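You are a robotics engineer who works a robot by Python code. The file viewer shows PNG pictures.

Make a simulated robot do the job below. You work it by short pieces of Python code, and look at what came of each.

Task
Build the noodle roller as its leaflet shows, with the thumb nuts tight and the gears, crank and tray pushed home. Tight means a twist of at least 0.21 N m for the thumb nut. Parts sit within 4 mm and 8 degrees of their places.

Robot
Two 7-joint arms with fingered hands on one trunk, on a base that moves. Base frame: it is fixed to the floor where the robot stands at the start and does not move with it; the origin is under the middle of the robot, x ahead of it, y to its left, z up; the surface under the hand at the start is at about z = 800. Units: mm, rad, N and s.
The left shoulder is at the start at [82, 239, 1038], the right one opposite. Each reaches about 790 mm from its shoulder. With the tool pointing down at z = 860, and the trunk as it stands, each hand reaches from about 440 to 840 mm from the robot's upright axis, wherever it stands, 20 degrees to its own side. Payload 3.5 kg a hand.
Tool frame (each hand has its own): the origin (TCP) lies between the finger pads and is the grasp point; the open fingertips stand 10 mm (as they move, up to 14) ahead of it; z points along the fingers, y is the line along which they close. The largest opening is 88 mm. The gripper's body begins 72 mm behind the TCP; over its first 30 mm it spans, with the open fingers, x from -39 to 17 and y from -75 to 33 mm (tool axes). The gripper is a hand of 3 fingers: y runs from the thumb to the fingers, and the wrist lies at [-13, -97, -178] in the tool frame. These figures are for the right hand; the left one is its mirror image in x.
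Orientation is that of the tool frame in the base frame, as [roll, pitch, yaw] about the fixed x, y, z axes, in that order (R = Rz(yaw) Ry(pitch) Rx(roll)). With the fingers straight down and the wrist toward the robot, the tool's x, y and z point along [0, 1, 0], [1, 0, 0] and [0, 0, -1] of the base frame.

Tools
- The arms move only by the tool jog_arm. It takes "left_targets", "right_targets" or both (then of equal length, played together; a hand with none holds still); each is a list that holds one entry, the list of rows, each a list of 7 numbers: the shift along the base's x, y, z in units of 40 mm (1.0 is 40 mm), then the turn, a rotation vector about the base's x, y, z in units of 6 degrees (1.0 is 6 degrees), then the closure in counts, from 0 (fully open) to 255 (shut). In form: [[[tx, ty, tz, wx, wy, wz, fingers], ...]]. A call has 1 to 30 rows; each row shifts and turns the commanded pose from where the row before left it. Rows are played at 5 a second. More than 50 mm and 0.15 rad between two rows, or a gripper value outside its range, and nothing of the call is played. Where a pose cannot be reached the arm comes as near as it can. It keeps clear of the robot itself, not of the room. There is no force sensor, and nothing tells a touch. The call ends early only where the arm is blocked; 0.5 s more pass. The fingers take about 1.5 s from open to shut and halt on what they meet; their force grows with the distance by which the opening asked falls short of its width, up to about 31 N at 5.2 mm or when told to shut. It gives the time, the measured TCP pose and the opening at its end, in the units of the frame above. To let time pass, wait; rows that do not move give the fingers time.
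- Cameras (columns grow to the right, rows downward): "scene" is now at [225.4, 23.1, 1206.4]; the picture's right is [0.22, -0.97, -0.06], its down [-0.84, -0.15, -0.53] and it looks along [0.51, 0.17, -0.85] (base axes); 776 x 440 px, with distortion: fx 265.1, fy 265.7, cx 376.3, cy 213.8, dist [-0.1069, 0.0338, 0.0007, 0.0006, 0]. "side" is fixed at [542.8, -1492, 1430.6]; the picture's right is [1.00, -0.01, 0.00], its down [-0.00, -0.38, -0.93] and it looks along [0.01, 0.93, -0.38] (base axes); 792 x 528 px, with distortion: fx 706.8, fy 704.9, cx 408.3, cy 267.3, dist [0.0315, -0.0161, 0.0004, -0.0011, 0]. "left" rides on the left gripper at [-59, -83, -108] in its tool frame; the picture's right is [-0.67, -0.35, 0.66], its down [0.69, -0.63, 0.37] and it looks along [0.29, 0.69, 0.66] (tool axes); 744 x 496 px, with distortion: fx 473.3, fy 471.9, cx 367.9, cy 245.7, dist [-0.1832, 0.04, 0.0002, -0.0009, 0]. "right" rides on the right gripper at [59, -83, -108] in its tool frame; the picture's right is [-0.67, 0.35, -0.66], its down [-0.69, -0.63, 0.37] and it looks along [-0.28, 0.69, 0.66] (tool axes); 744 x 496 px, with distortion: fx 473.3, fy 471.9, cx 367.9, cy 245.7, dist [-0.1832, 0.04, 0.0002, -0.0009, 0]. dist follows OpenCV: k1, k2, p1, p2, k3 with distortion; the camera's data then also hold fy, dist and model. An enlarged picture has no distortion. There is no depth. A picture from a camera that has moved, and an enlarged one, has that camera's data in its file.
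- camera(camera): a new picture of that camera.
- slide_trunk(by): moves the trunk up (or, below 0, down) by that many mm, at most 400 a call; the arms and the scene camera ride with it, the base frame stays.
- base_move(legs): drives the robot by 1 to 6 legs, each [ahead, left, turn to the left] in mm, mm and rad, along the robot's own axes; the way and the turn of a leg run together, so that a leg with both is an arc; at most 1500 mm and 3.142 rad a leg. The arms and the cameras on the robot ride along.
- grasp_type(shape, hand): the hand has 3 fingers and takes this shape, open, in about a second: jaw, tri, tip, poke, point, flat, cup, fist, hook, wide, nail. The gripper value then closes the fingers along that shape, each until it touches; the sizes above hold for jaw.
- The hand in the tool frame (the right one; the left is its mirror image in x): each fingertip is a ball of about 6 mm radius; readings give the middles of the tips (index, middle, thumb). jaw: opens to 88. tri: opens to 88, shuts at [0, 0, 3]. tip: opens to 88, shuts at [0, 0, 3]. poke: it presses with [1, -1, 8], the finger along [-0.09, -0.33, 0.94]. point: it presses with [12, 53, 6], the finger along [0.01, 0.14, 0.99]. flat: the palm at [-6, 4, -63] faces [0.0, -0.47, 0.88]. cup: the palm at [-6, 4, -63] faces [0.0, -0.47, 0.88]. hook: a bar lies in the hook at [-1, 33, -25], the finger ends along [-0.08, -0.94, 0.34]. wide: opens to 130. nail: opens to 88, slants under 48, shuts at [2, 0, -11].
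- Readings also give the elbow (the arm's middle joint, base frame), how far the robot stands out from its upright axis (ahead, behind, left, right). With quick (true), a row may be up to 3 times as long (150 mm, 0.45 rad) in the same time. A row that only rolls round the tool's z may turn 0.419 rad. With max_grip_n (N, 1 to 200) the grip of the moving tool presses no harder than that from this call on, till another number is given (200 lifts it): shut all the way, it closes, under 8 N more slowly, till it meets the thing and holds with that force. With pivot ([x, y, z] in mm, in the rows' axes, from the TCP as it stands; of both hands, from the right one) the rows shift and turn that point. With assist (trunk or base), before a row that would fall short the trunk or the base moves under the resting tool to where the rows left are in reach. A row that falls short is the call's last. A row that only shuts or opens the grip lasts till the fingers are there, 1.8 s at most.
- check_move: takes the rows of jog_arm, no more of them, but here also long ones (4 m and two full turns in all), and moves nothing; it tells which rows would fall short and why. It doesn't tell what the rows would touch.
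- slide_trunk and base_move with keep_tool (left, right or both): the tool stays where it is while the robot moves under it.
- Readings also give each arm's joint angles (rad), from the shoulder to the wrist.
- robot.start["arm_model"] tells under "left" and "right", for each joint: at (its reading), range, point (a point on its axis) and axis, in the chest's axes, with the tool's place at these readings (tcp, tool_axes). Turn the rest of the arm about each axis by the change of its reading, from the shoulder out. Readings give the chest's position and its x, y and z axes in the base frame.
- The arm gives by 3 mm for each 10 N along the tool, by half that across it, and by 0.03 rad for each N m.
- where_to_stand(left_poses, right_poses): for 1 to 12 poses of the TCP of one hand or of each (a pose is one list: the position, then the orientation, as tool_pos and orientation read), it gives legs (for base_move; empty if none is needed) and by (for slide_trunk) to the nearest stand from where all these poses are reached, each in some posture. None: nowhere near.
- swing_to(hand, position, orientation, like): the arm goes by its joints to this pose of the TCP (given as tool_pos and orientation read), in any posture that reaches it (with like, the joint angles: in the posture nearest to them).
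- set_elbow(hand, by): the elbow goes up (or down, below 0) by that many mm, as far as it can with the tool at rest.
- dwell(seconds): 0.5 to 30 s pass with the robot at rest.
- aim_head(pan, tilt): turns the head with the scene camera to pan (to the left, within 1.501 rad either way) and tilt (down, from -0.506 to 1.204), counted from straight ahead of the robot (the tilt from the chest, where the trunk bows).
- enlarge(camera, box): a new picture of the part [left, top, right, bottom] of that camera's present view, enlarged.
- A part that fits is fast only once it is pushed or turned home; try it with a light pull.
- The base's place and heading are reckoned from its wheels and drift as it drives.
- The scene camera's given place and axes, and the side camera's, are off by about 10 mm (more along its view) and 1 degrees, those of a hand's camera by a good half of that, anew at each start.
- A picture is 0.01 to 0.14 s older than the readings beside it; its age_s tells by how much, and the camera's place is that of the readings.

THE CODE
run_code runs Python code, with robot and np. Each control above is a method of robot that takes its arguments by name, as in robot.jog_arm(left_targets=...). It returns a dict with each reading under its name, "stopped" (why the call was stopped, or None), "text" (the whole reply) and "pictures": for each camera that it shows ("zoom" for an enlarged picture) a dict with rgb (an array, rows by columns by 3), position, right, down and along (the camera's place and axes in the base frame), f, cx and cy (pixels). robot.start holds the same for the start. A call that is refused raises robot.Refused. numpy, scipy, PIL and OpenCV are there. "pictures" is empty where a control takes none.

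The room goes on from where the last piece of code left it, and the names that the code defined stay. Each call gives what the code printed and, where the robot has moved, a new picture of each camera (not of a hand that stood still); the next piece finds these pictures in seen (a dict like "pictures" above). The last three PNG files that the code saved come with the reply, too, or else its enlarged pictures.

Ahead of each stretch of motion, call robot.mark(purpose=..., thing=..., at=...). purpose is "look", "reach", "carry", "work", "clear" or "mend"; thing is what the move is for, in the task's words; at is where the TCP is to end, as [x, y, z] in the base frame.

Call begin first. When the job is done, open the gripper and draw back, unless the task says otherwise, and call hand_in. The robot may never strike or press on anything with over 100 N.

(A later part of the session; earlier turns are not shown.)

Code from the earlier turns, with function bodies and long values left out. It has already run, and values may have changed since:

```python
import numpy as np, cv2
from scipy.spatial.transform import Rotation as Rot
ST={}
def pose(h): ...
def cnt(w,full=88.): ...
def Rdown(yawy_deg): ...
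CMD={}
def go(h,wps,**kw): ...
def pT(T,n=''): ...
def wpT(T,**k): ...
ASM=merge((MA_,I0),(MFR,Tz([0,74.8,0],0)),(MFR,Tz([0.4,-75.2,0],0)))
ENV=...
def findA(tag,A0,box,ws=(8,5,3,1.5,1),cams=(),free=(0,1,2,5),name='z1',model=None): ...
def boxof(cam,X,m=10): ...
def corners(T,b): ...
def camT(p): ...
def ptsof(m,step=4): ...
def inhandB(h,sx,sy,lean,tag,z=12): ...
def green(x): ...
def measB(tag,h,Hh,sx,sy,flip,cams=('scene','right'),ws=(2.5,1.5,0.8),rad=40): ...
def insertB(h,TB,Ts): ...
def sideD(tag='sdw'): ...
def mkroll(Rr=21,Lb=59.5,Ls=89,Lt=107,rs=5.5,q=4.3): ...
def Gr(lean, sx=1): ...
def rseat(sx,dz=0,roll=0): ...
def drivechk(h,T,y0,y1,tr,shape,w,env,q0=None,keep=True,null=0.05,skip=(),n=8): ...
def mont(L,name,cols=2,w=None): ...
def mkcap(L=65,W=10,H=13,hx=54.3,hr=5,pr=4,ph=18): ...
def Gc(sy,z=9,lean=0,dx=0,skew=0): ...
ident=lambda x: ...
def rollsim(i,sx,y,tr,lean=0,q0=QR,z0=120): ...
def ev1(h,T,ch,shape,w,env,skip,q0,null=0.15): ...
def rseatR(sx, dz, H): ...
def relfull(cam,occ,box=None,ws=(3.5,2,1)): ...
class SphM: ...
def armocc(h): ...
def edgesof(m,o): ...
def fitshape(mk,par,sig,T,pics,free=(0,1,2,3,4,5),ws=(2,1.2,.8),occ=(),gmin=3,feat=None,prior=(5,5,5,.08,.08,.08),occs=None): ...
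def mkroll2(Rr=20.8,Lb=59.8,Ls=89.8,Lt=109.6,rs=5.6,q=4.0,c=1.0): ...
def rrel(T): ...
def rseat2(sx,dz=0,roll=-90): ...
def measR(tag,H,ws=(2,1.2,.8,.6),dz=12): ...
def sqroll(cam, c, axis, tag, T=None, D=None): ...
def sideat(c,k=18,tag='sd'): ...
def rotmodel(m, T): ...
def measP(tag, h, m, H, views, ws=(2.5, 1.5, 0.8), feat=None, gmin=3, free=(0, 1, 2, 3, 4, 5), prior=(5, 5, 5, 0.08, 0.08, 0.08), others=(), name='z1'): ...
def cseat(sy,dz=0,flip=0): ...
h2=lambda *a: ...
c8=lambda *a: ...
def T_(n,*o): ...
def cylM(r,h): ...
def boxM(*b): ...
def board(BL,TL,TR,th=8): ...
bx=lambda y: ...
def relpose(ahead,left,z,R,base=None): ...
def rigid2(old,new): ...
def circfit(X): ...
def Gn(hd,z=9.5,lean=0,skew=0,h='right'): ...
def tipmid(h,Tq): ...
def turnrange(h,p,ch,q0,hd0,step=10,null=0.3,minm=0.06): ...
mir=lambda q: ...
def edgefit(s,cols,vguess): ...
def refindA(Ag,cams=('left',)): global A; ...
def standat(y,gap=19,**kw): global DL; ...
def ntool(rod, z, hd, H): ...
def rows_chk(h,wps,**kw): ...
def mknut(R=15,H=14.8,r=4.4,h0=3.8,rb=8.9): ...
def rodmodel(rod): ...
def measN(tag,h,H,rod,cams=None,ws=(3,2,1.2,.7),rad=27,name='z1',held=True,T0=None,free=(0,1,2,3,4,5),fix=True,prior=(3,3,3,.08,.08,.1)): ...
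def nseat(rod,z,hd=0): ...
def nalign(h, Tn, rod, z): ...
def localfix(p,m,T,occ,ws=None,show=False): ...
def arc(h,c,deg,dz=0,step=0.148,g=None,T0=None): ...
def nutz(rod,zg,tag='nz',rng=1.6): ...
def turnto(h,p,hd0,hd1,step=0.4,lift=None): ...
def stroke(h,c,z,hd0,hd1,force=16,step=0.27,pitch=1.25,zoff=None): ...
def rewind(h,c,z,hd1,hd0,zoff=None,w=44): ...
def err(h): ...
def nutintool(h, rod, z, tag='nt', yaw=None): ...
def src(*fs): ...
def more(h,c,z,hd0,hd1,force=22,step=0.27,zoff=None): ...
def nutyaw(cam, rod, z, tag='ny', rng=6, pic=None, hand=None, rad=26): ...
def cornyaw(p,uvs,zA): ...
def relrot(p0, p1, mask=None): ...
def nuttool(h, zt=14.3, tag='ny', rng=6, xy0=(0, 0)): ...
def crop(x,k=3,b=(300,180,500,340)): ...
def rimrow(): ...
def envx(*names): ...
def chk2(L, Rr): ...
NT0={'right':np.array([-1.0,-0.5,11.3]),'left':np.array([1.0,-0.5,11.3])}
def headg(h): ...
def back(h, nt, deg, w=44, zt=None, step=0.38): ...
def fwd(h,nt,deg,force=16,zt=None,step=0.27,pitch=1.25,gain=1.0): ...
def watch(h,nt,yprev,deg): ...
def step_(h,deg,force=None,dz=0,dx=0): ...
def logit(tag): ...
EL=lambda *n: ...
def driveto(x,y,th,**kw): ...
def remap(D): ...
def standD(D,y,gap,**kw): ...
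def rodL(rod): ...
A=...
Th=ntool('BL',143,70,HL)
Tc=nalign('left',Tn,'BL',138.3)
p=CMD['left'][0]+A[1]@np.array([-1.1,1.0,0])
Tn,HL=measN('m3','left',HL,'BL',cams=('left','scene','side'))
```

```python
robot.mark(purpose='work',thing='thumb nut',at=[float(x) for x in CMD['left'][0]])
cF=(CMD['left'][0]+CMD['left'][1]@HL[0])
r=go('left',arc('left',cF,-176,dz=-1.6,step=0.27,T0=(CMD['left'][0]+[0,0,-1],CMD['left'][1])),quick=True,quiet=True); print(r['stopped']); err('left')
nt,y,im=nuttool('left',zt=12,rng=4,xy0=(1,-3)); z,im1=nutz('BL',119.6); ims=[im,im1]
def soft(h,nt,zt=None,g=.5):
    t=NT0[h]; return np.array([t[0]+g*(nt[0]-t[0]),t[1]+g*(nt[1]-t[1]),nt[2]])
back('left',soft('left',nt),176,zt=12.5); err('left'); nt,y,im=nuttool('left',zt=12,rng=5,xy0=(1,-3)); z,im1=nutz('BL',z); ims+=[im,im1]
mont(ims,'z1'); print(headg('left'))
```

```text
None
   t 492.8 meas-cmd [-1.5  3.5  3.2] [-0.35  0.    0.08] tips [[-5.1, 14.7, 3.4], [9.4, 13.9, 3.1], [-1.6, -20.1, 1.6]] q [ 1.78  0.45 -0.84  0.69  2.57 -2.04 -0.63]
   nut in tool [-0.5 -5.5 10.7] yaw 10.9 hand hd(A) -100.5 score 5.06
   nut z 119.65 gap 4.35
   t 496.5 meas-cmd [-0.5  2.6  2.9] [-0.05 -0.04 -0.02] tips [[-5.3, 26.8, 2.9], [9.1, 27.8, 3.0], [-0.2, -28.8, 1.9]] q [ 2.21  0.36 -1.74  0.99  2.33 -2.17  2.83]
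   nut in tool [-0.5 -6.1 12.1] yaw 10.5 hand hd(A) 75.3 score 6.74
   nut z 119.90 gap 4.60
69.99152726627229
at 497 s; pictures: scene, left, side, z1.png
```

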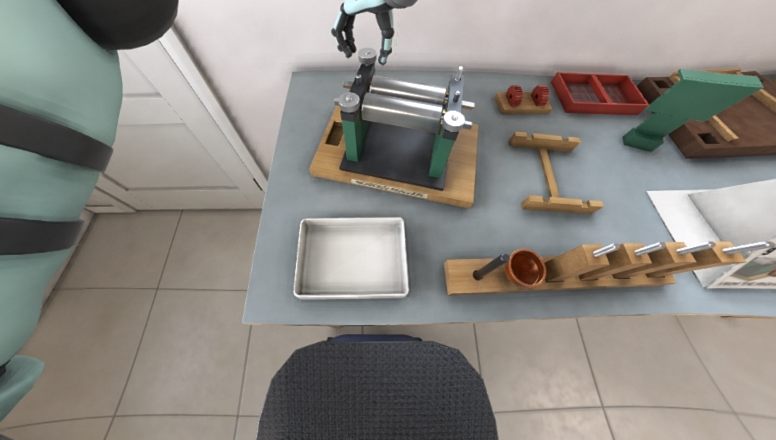

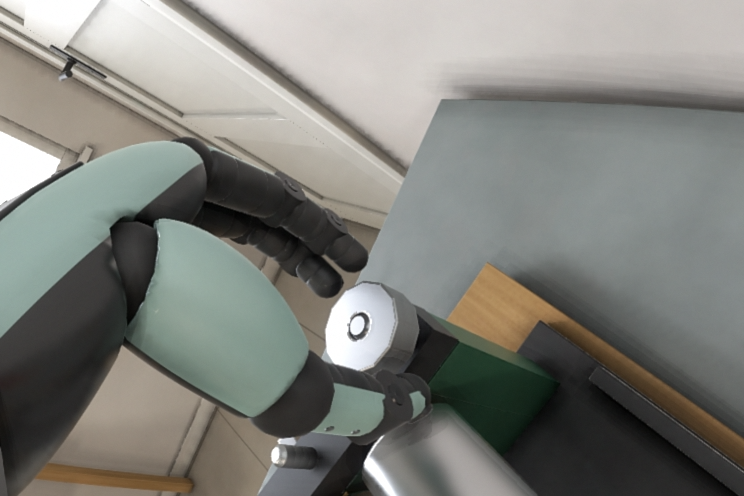

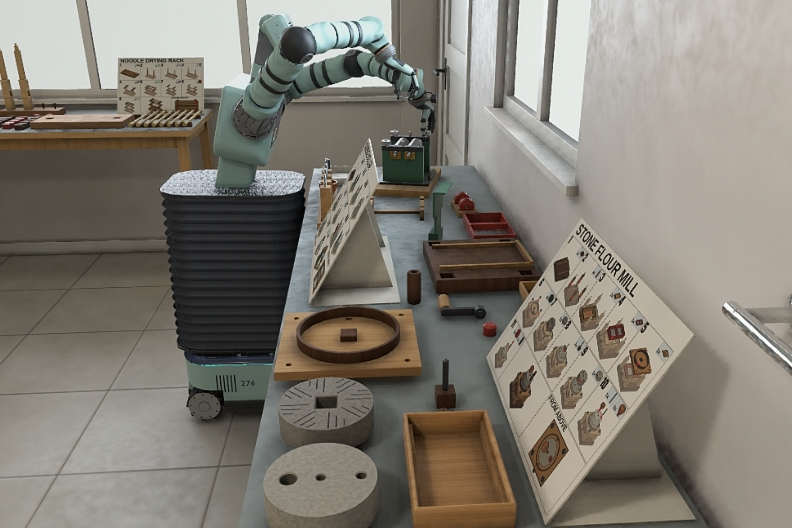

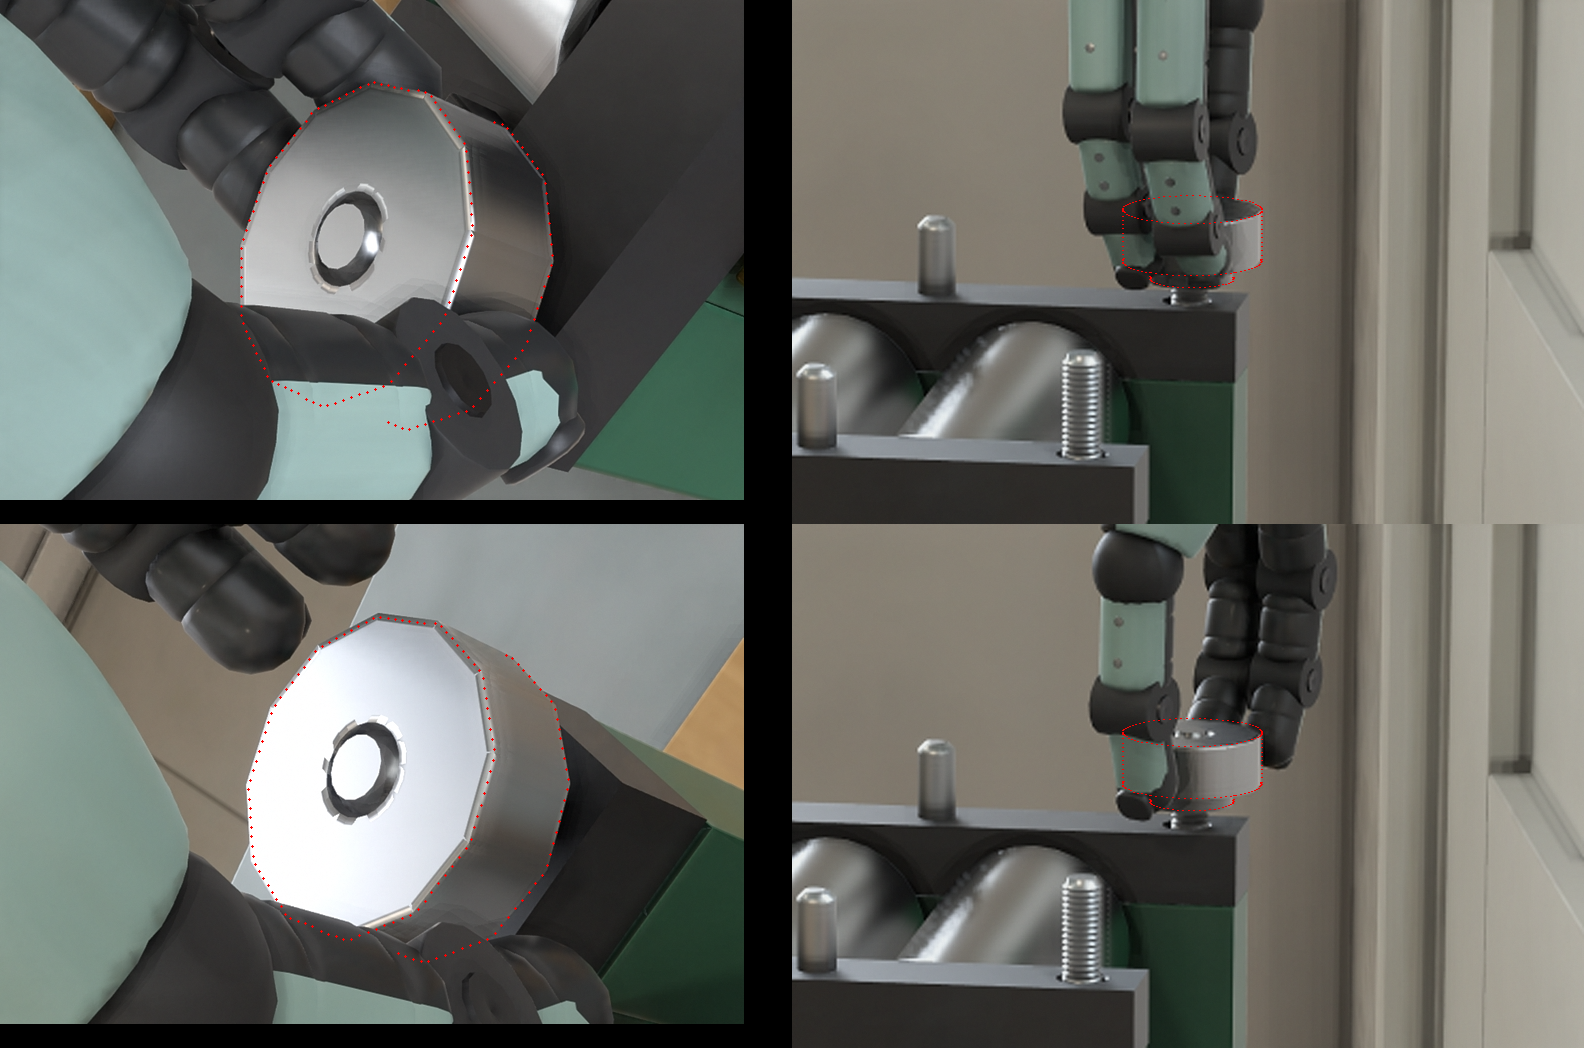

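```python
NB_={'right':np.array([0,0.5,0]),'left':np.array([0.5,2.7,0])}; NT0={'right':np.array([-0.5,0,11.3]),'left':np.array([1.0,-0.3,12.0])}
def nm(h,zt=11.5,xy=None,rng=4.5):
    xy=(NT0[h][:2] if xy is None else np.array(xy[:2]))-NB_[h][:2]
    import io,contextlib
    with contextlib.redirect_stdout(io.StringIO()): nt,y,im=nuttool(h,zt=zt,xy0=tuple(xy),rng=rng)
    return nt+NB_[h],y,im
def cycles(h,rod,nt,y,z,deg,n,tot,zt=None,lastback=True):
    ims=[]; zt=zt or NT0[h][2]
    for k in range(n):
        if np.abs(nt-NT0[h]).max()>4.5: print('off centre',nt); break
        r=fwd(h,soft(h,nt,g=.7),deg,zt=zt); y0=y; nt,y,im=nm(h); d=(y0-y-deg+18)%30-18+deg; tot+=d; z-=d*1.25/360; e=pose(h)[0]-CMD[h][0]; s='stroke %.0f tot %.0f nt %s e %s'%(d,tot,nt.round(1),e.round(1))
        if r['stopped'] or np.abs(nt-NT0[h]).max()>4.5: print(s); ims.append(im); break
        if k==n-1 and not lastback: print(s); ims.append(im); break
        r=back(h,soft(h,nt,g=.4),deg,zt=zt+0.8); y0=y; nt,y,im=nm(h); zm,im1=nutz(rod,z); ims+=[im,im1]; print(s,'| back nt',nt.round(1),'dy %.1f'%((y0-y+15)%30-15),'z pred %.2f'%z,'t %.0f'%ST['time_s'])
        if r['stopped']: break
    mont(ims[-4:],'z1'); return nt,y,z,tot
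nt=nt+NB_['left']; tot=168; z=119.65
nt,y,z,tot=cycles('left','BL',nt,y,z,176,3,tot)
```

```text
nut z 119.10 gap 3.80
stroke 173 tot 341 nt [-0.4 -1.8 10.1] e [-1.2  1.6  2.5] | back nt [ 1.4 -0.8 14.5] dy 2.2 z pred 119.05 t 504
   nut z 118.43 gap 3.13
stroke 177 tot 519 nt [-0.7 -1.6  9.8] e [-0.5  0.4  1.7] | back nt [ 0.2 -0.4 12.8] dy -0.7 z pred 118.43 t 513
   nut z 117.78 gap 2.48
stroke 174 tot 692 nt [-1.1 -1.9 11. ] e [-0.4 -0.3  0.3] | back nt [-0.8 -1.3 14.2] dy 1.0 z pred 117.83 t 520
at 520 s; pictures: scene, side, z1.png
```

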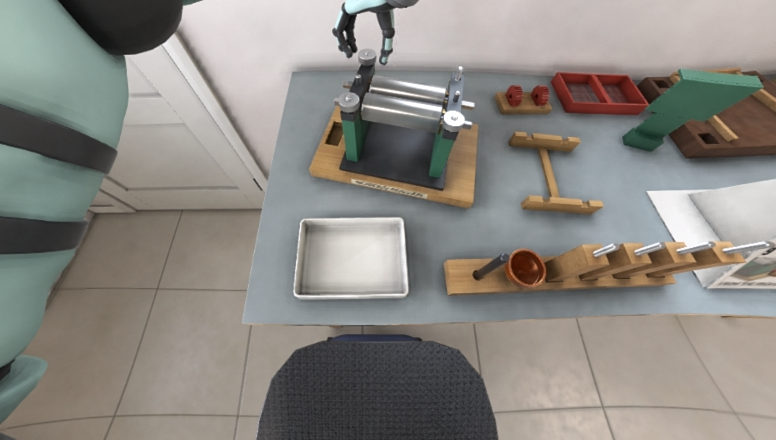

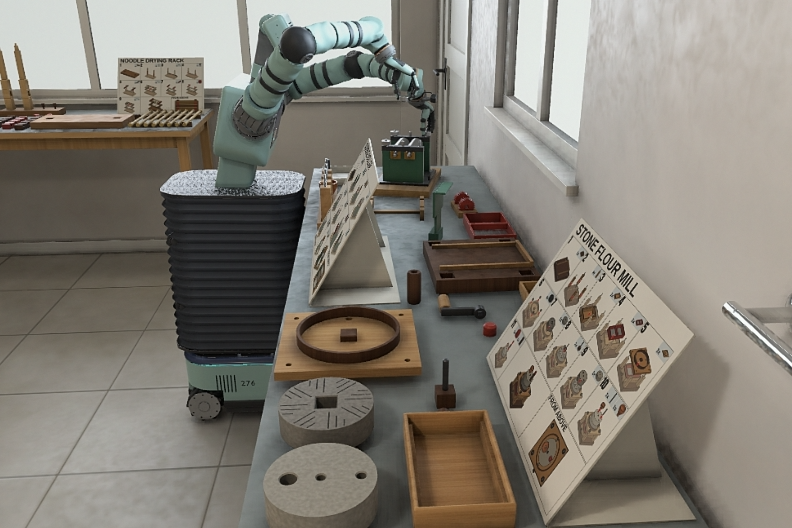

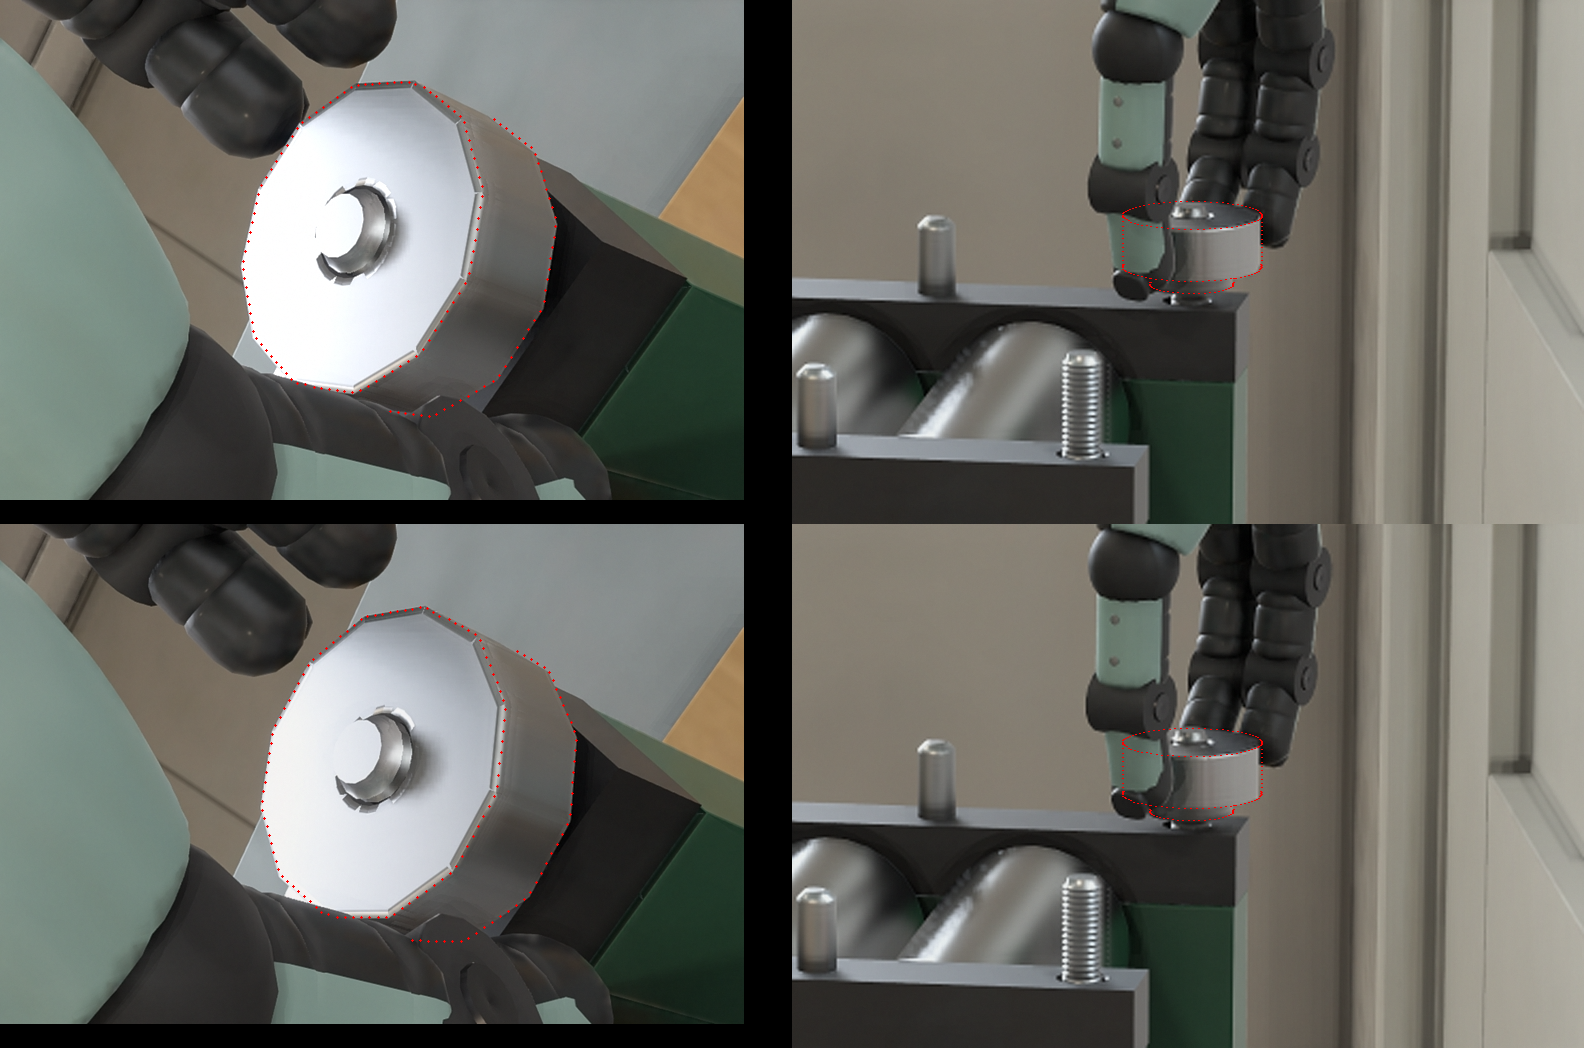

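```python
nt,y,z,tot=cycles('left','BL',nt,y,z,176,4,tot)
```

```text
nut z 117.17 gap 1.87
stroke 161 tot 854 nt [-1.  -0.8 11.3] e [-0.1 -0.9 -0.9] | back nt [-0.2 -1.2 11.6] dy 2.9 z pred 117.27 t 528
   nut z 116.53 gap 1.23
stroke 169 tot 1023 nt [-1.1 -2.6 10.8] e [-1.5 -0.2 -1.3] | back nt [-0.5 -1.2 14.2] dy 0.3 z pred 116.68 t 535
   nut z 115.90 gap 0.60
stroke 168 tot 1191 nt [ 0.1 -1.3 10.7] e [-1.1  0.5 -1.7] | back nt [ 1.2 -1.4 12.2] dy 1.0 z pred 116.10 t 544
   nut z 115.38 gap 0.08
stroke 165 tot 1356 nt [-0.5 -2.2 11.4] e [-0.4 -0.2 -2.9] | back nt [ 0.8 -1.2 13.8] dy 0.6 z pred 115.53 t 551
at 551 s; pictures: scene, left, side, z1.png
```

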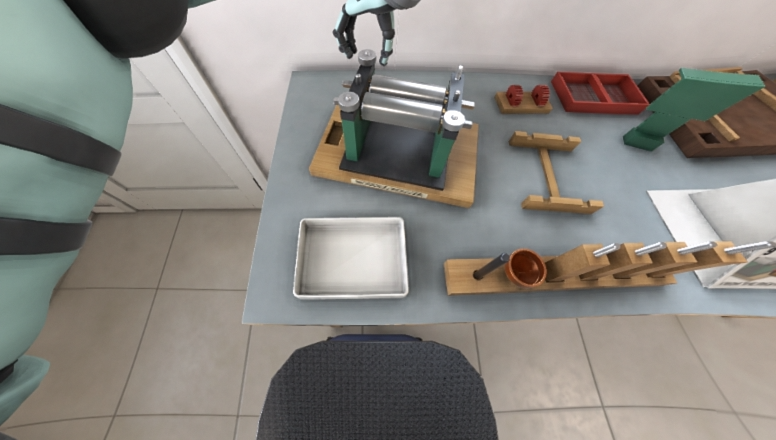

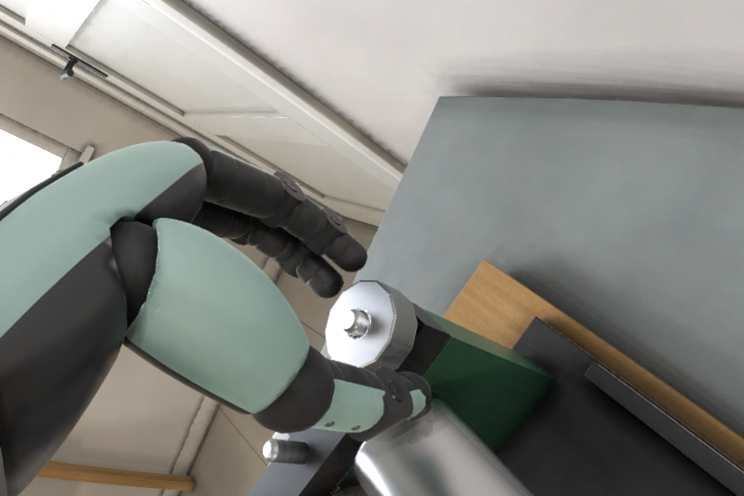

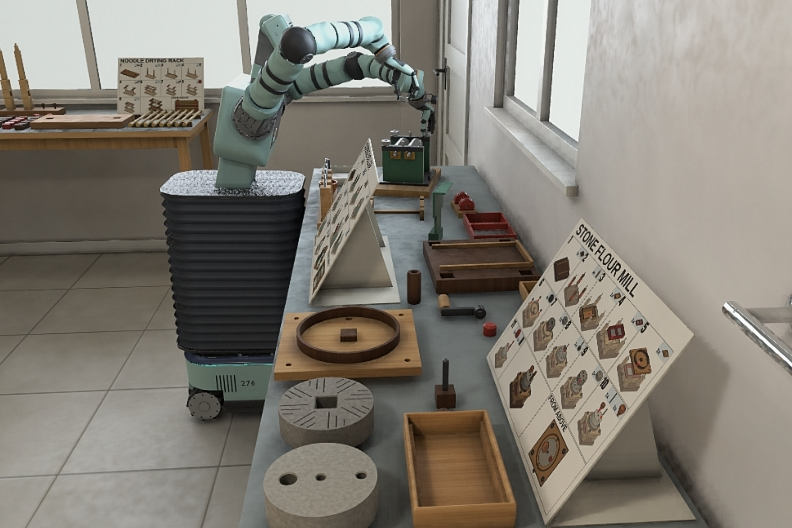

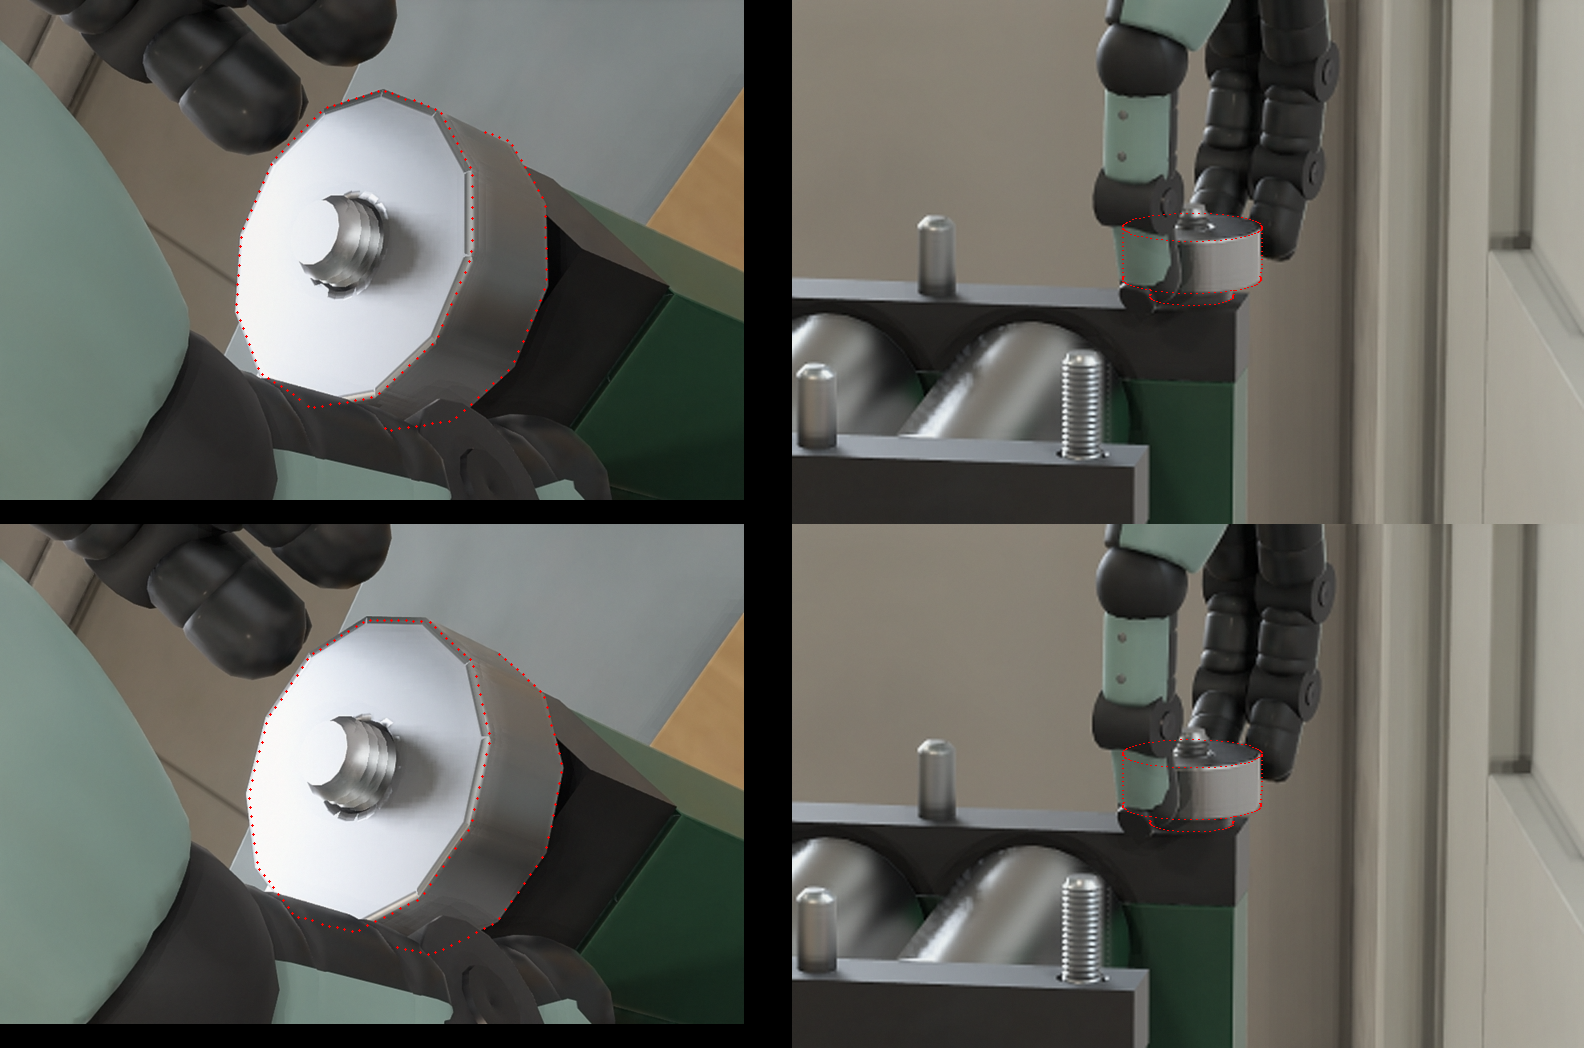

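```python
def give(h): return np.degrees(Rot.from_matrix(pose(h)[1]@CMD[h][1].T).as_rotvec())[2]
def watch2(h,nt,yprev,deg,lo=24):
    nt,y,im=nm(h,zt=10.5,xy=np.clip(nt[:2],-4,4),rng=4); lo=min(lo,deg+4); d=(yprev-y-deg+lo)%30-lo+deg; ft=np.array(ST[h+'_fingertips'])
    print('  hd %.0f hand %.0f nut %.1f give %.2f'%(headg(h),deg,d,give(h)),'nt',nt.round(1),'thumb',ft[2],'idx',ft[0][0],'mid',ft[1][0],'e',(pose(h)[0]-CMD[h][0]).round(1)); return nt,y,d,im
print('base give',give('left'))
fwd('left',soft('left',nt,g=.6),100,force=23,zt=11.0); nt,y,d,im=watch2('left',nt,y,100,lo=15); ims=[im]; tot+=d
for k in range(3):
    if abs(nt[0]-1)>3.5: break
    step_('left',20); nt,y,d,im=watch2('left',nt,y,20,lo=20); ims.append(im); tot+=d
    if d<8: break
print(tot); mont(ims,'z1')
```

```text
base give -0.07878371958606173
  hd -30 hand 100 nut 95.1 give -0.12 nt [ 1.3 -0.6 10.5] thumb [ -3.1 -14.9   1.9] idx -2.7 mid 8.9 e [-0.2  0.1 -3.5]
  hd -50 hand 20 nut 18.4 give -0.06 nt [ 0.6 -1.9  9.6] thumb [ -3.1 -14.9   1.9] idx -2.7 mid 8.9 e [-0.1  0.2 -3.3]
  hd -70 hand 20 nut 20.6 give -0.11 nt [ 0.6 -1.9  9.8] thumb [ -3.1 -14.9   1.9] idx -2.7 mid 8.9 e [-1.8 -0.2 -3.3]
  hd -90 hand 20 nut 16.1 give 0.18 nt [ 0.4 -2.4  9.4] thumb [ -3.1 -14.9   1.9] idx -2.7 mid 8.9 e [ 0.  -1.8 -3.6]
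1506.0180863107312
at 559 s; pictures: scene, left, side, z1.png
```

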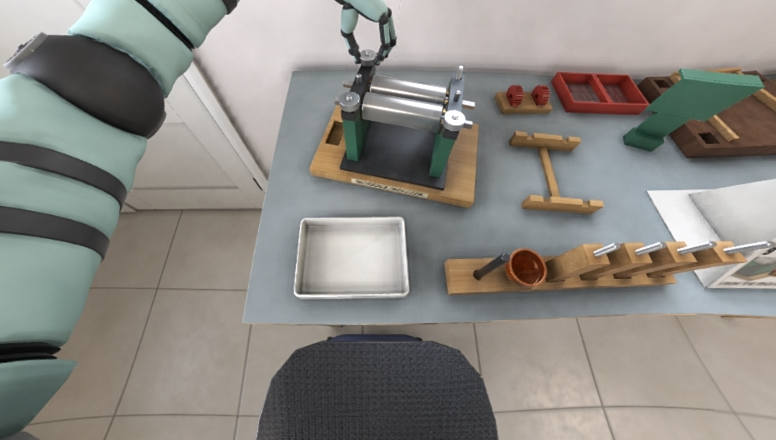

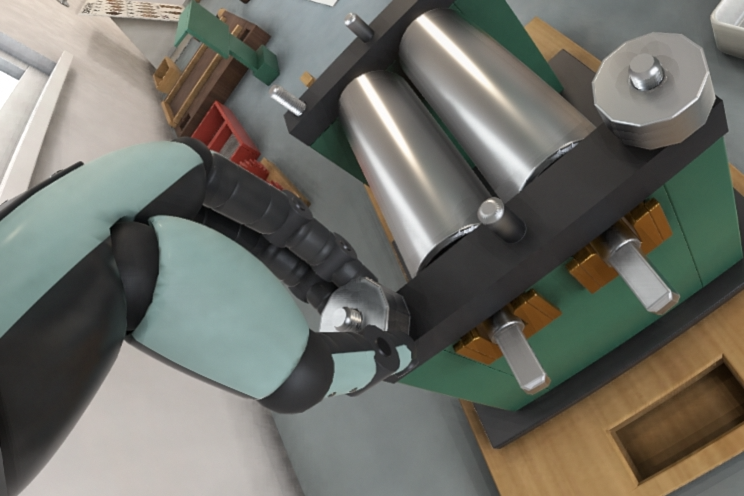

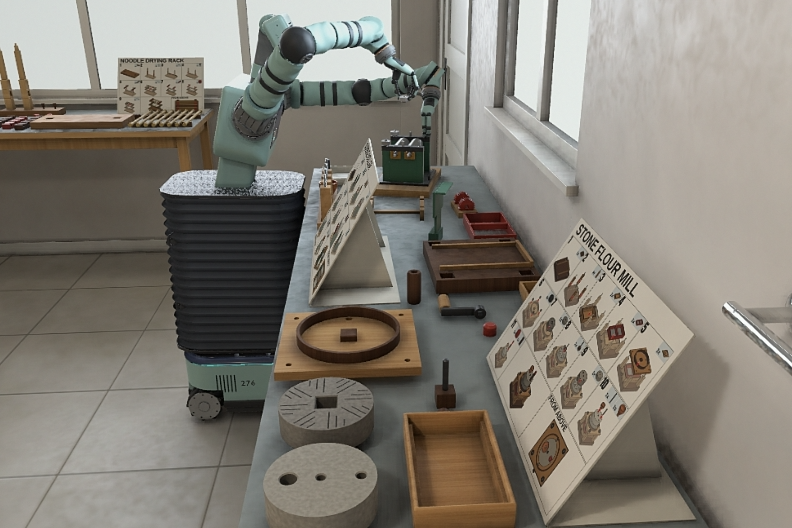

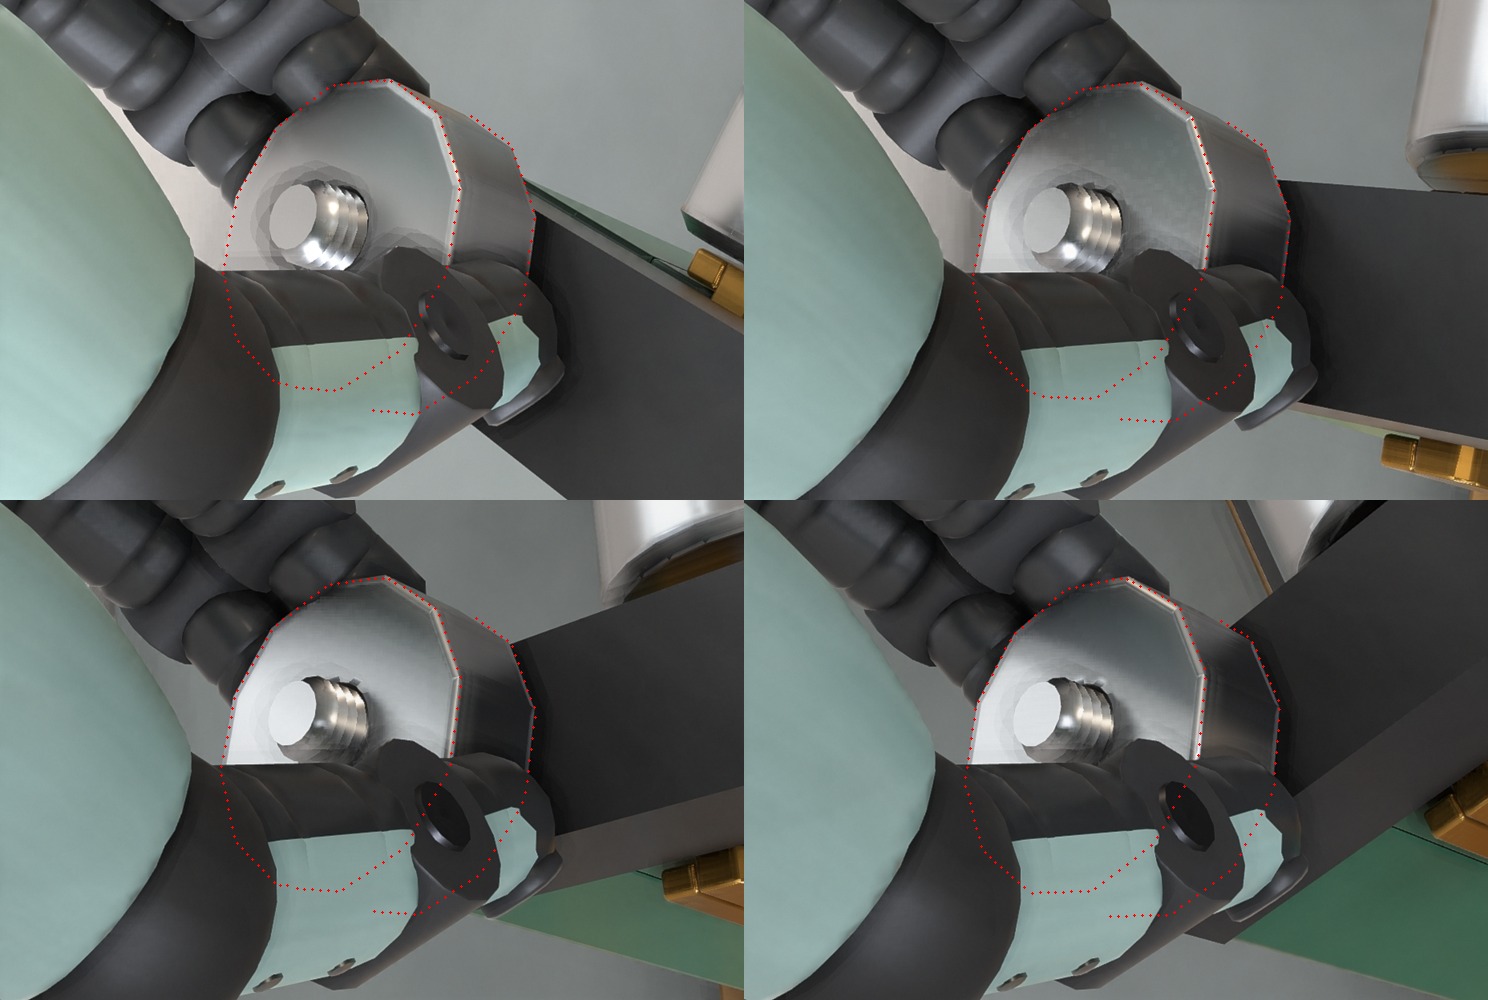

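```python
ims=[]
for k in range(2):
    step_('left',8,force=200); nt,y,d,im=watch2('left',nt,y,8,lo=14); ims.append(im); tot+=d
    if abs(nt[0]-1)>3.5: break
print(tot); mont(ims,'z1')
```

```text
hd -98 hand 8 nut 6.8 give -0.01 nt [ 0.6 -2.   9.9] thumb [ -3.5 -14.7   2.4] idx -6.3 mid 8.9 e [-1.6 -1.2 -3.1]
  hd -106 hand 8 nut 1.0 give 0.14 nt [ 1.2 -1.7  9.9] thumb [ -4.8 -13.3   2.1] idx -4.7 mid 9.6 e [-0.8  0.6 -3.8]
1513.8728893154964
at 560 s; pictures: scene, left, side, z1.png
```

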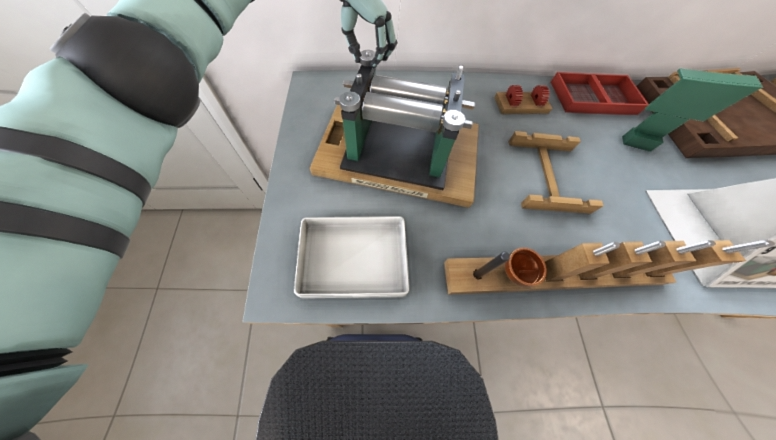

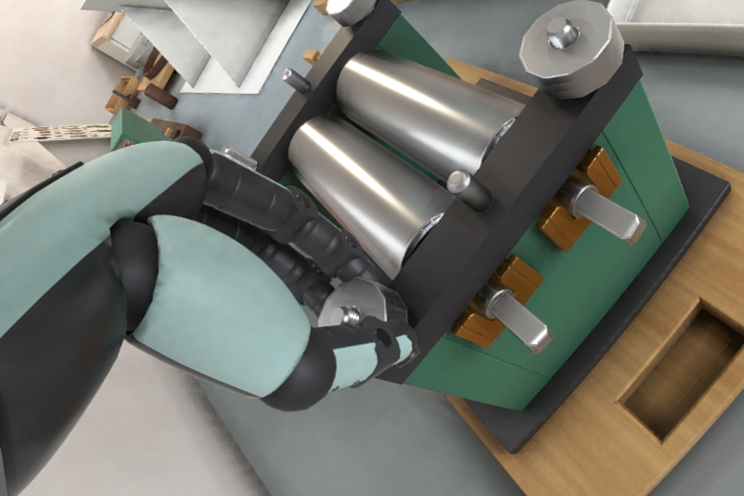

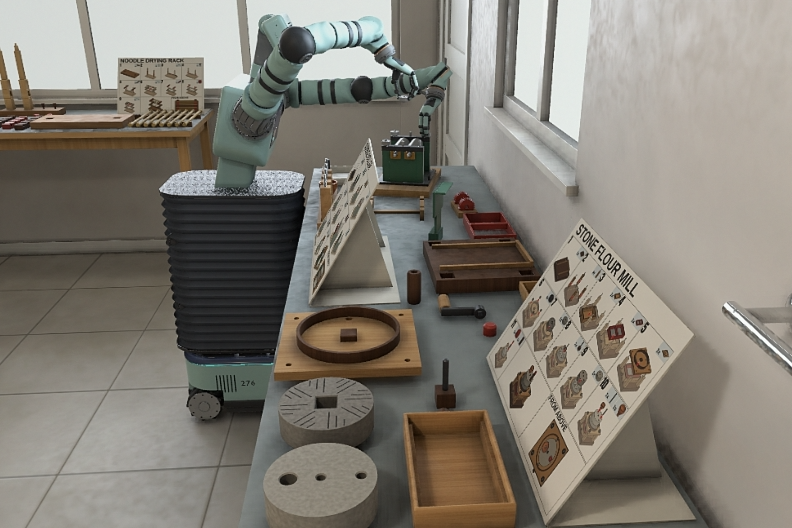

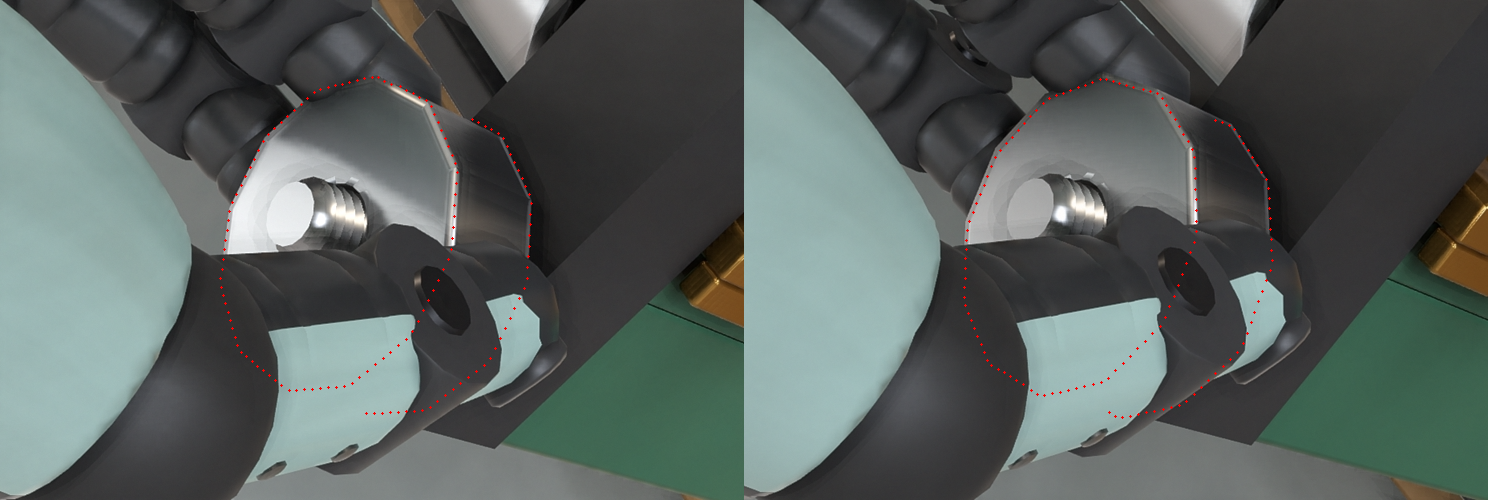

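```python
def regrip(h,nt,deg,zt):
    p,R=CMD[h]; cN=p+R@nt; R0=Rdown(headg(h)); t=NT0[h].copy(); t[2]=zt
    a=arc(h,cN,deg+6,step=.38,T0=(cN-R0@t,R0)); b=arc(h,cN,-6,step=.38,T0=(a[-1]['p'],a[-1]['R']))
    return go(h,[dict(g=cnt(44),gnow=True)]+a+b,quick=True,quiet=True,max_grip_n=200)
regrip('left',soft('left',nt,g=.5),80,12.0); y0=y; nt,y,im=nm('left'); g0=give('left'); print(nt,y0,y,'give',g0); ims=[im]
if np.abs(nt-NT0['left']).max()<3.5:
    fwd('left',soft('left',nt,g=.8),8,force=200,zt=10.8,pitch=0); nt,y,d,im=watch2('left',nt,y,8,lo=14); tot+=d; ims.append(im)
    for k in range(3):
        th_=ST['left_fingertips'][2][0]-nt[0]
        if abs(nt[0]-1)>4 or abs(th_)>5.5 or give('left')-g0>0.55: break
        step_('left',8); nt,y,d,im=watch2('left',nt,y,8,lo=14); ims.append(im); tot+=d
print(tot); mont(ims[-4:],'z1')
```

```text
[-0.519 -2.104 12.033] 7.1470969264826545 8.935436354086857 give -0.04974600525187807
  hd -34 hand 8 nut 1.6 give -0.13 nt [ 0.5 -1.5 11. ] thumb [ -2.6 -17.1   2.6] idx -6.1 mid 9.3 e [-0.3 -2.1 -3.6]
  hd -42 hand 8 nut -0.0 give -0.09 nt [ 0.9 -1.8 10.8] thumb [ -4.6 -16.5   1.5] idx -6.1 mid 9.0 e [-0.1 -2.  -3.5]
  hd -50 hand 8 nut 6.3 give 0.29 nt [ 1.3 -1.4 11.5] thumb [ -4.6 -16.5   1.5] idx -6.1 mid 9.0 e [-0.3 -2.2 -3.4]
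1521.7591323707904
at 567 s; pictures: scene, left, side, z1.png
```

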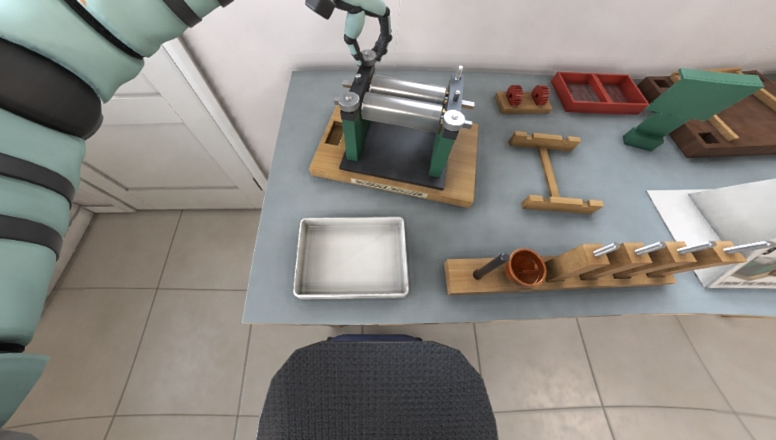

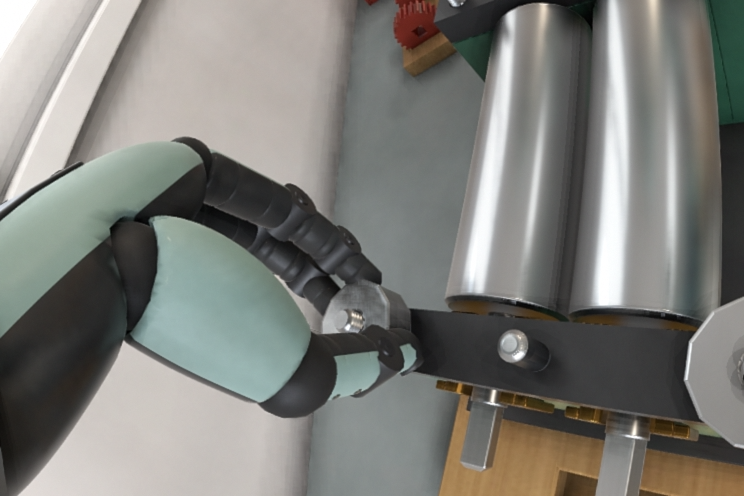

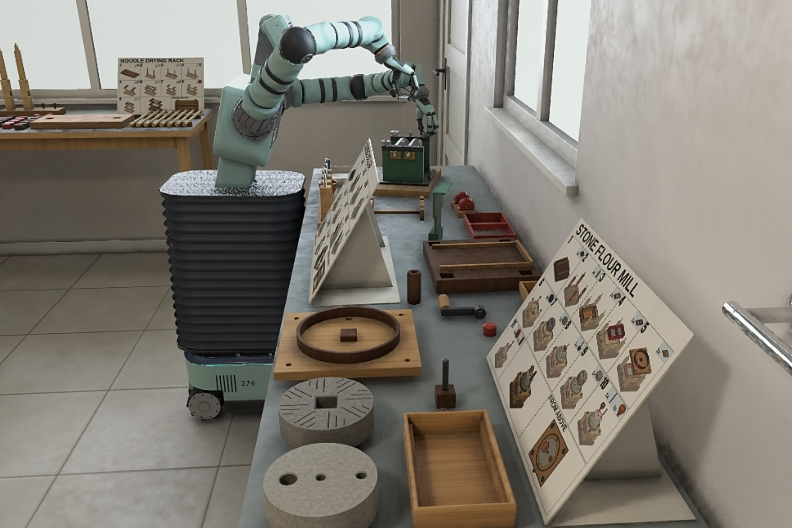

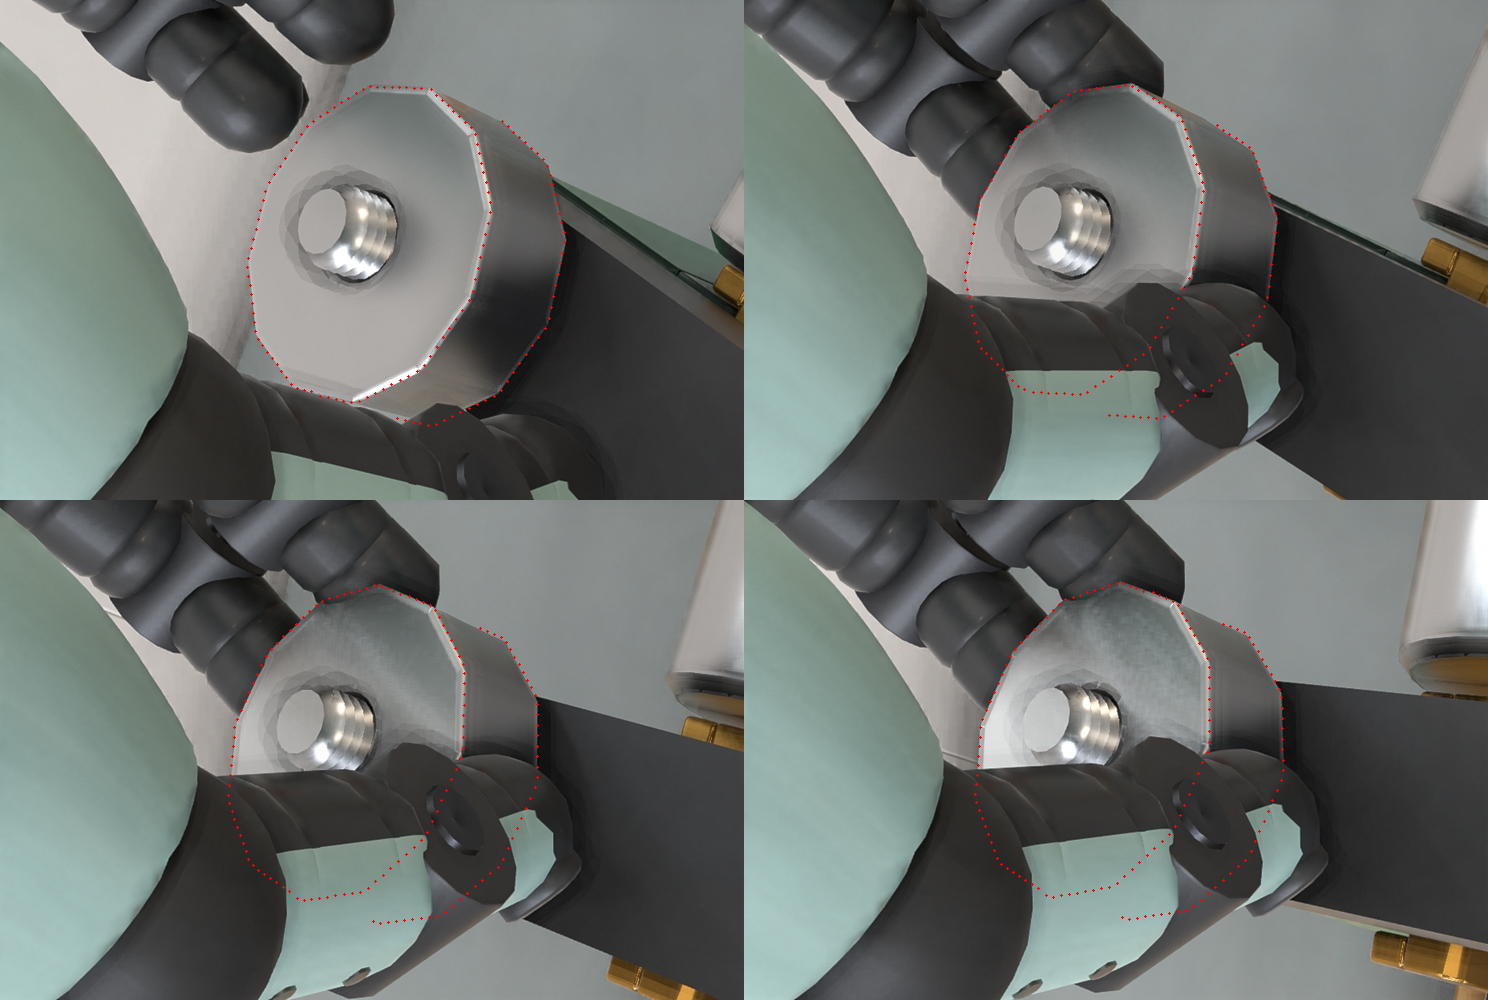

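```python
ims=[]
for k in range(4):
    step_('left',8); nt,y,d,im=watch2('left',nt,y,8,lo=14); ims.append(im); tot+=d
    th_=ST['left_fingertips'][2][0]-nt[0]
    if abs(nt[0]-1)>4 or abs(th_)>8 or th_>0 or give('left')+0.1>0.62 or d<3: break
print(tot); mont(ims[-4:],'z1')
```

```text
hd -58 hand 8 nut 6.4 give 0.15 nt [ 1.6 -2.2 10.9] thumb [ -3.9 -16.    1.7] idx -6.1 mid 9.4 e [-0.3 -0.7 -1.2]
  hd -66 hand 8 nut 8.2 give 0.30 nt [ 2.7 -0.9 12.8] thumb [ -3.9 -16.    1.7] idx -5.3 mid 10.4 e [-0.7 -0.5 -1.3]
  hd -74 hand 8 nut 9.3 give 0.17 nt [ 4.1 -2.3 11.1] thumb [ -1.7 -16.    2.4] idx -5.2 mid 9.9 e [-3.7 -1.3 -2.6]
  hd -82 hand 8 nut -2.5 give 0.32 nt [ 5.2 -3.3 10.2] thumb [ -2.  -14.9   1.6] idx -7.6 mid 8.1 e [-4.4 -1.7 -1.8]
1543.2548679489814
at 569 s; pictures: scene, left, side, z1.png
```

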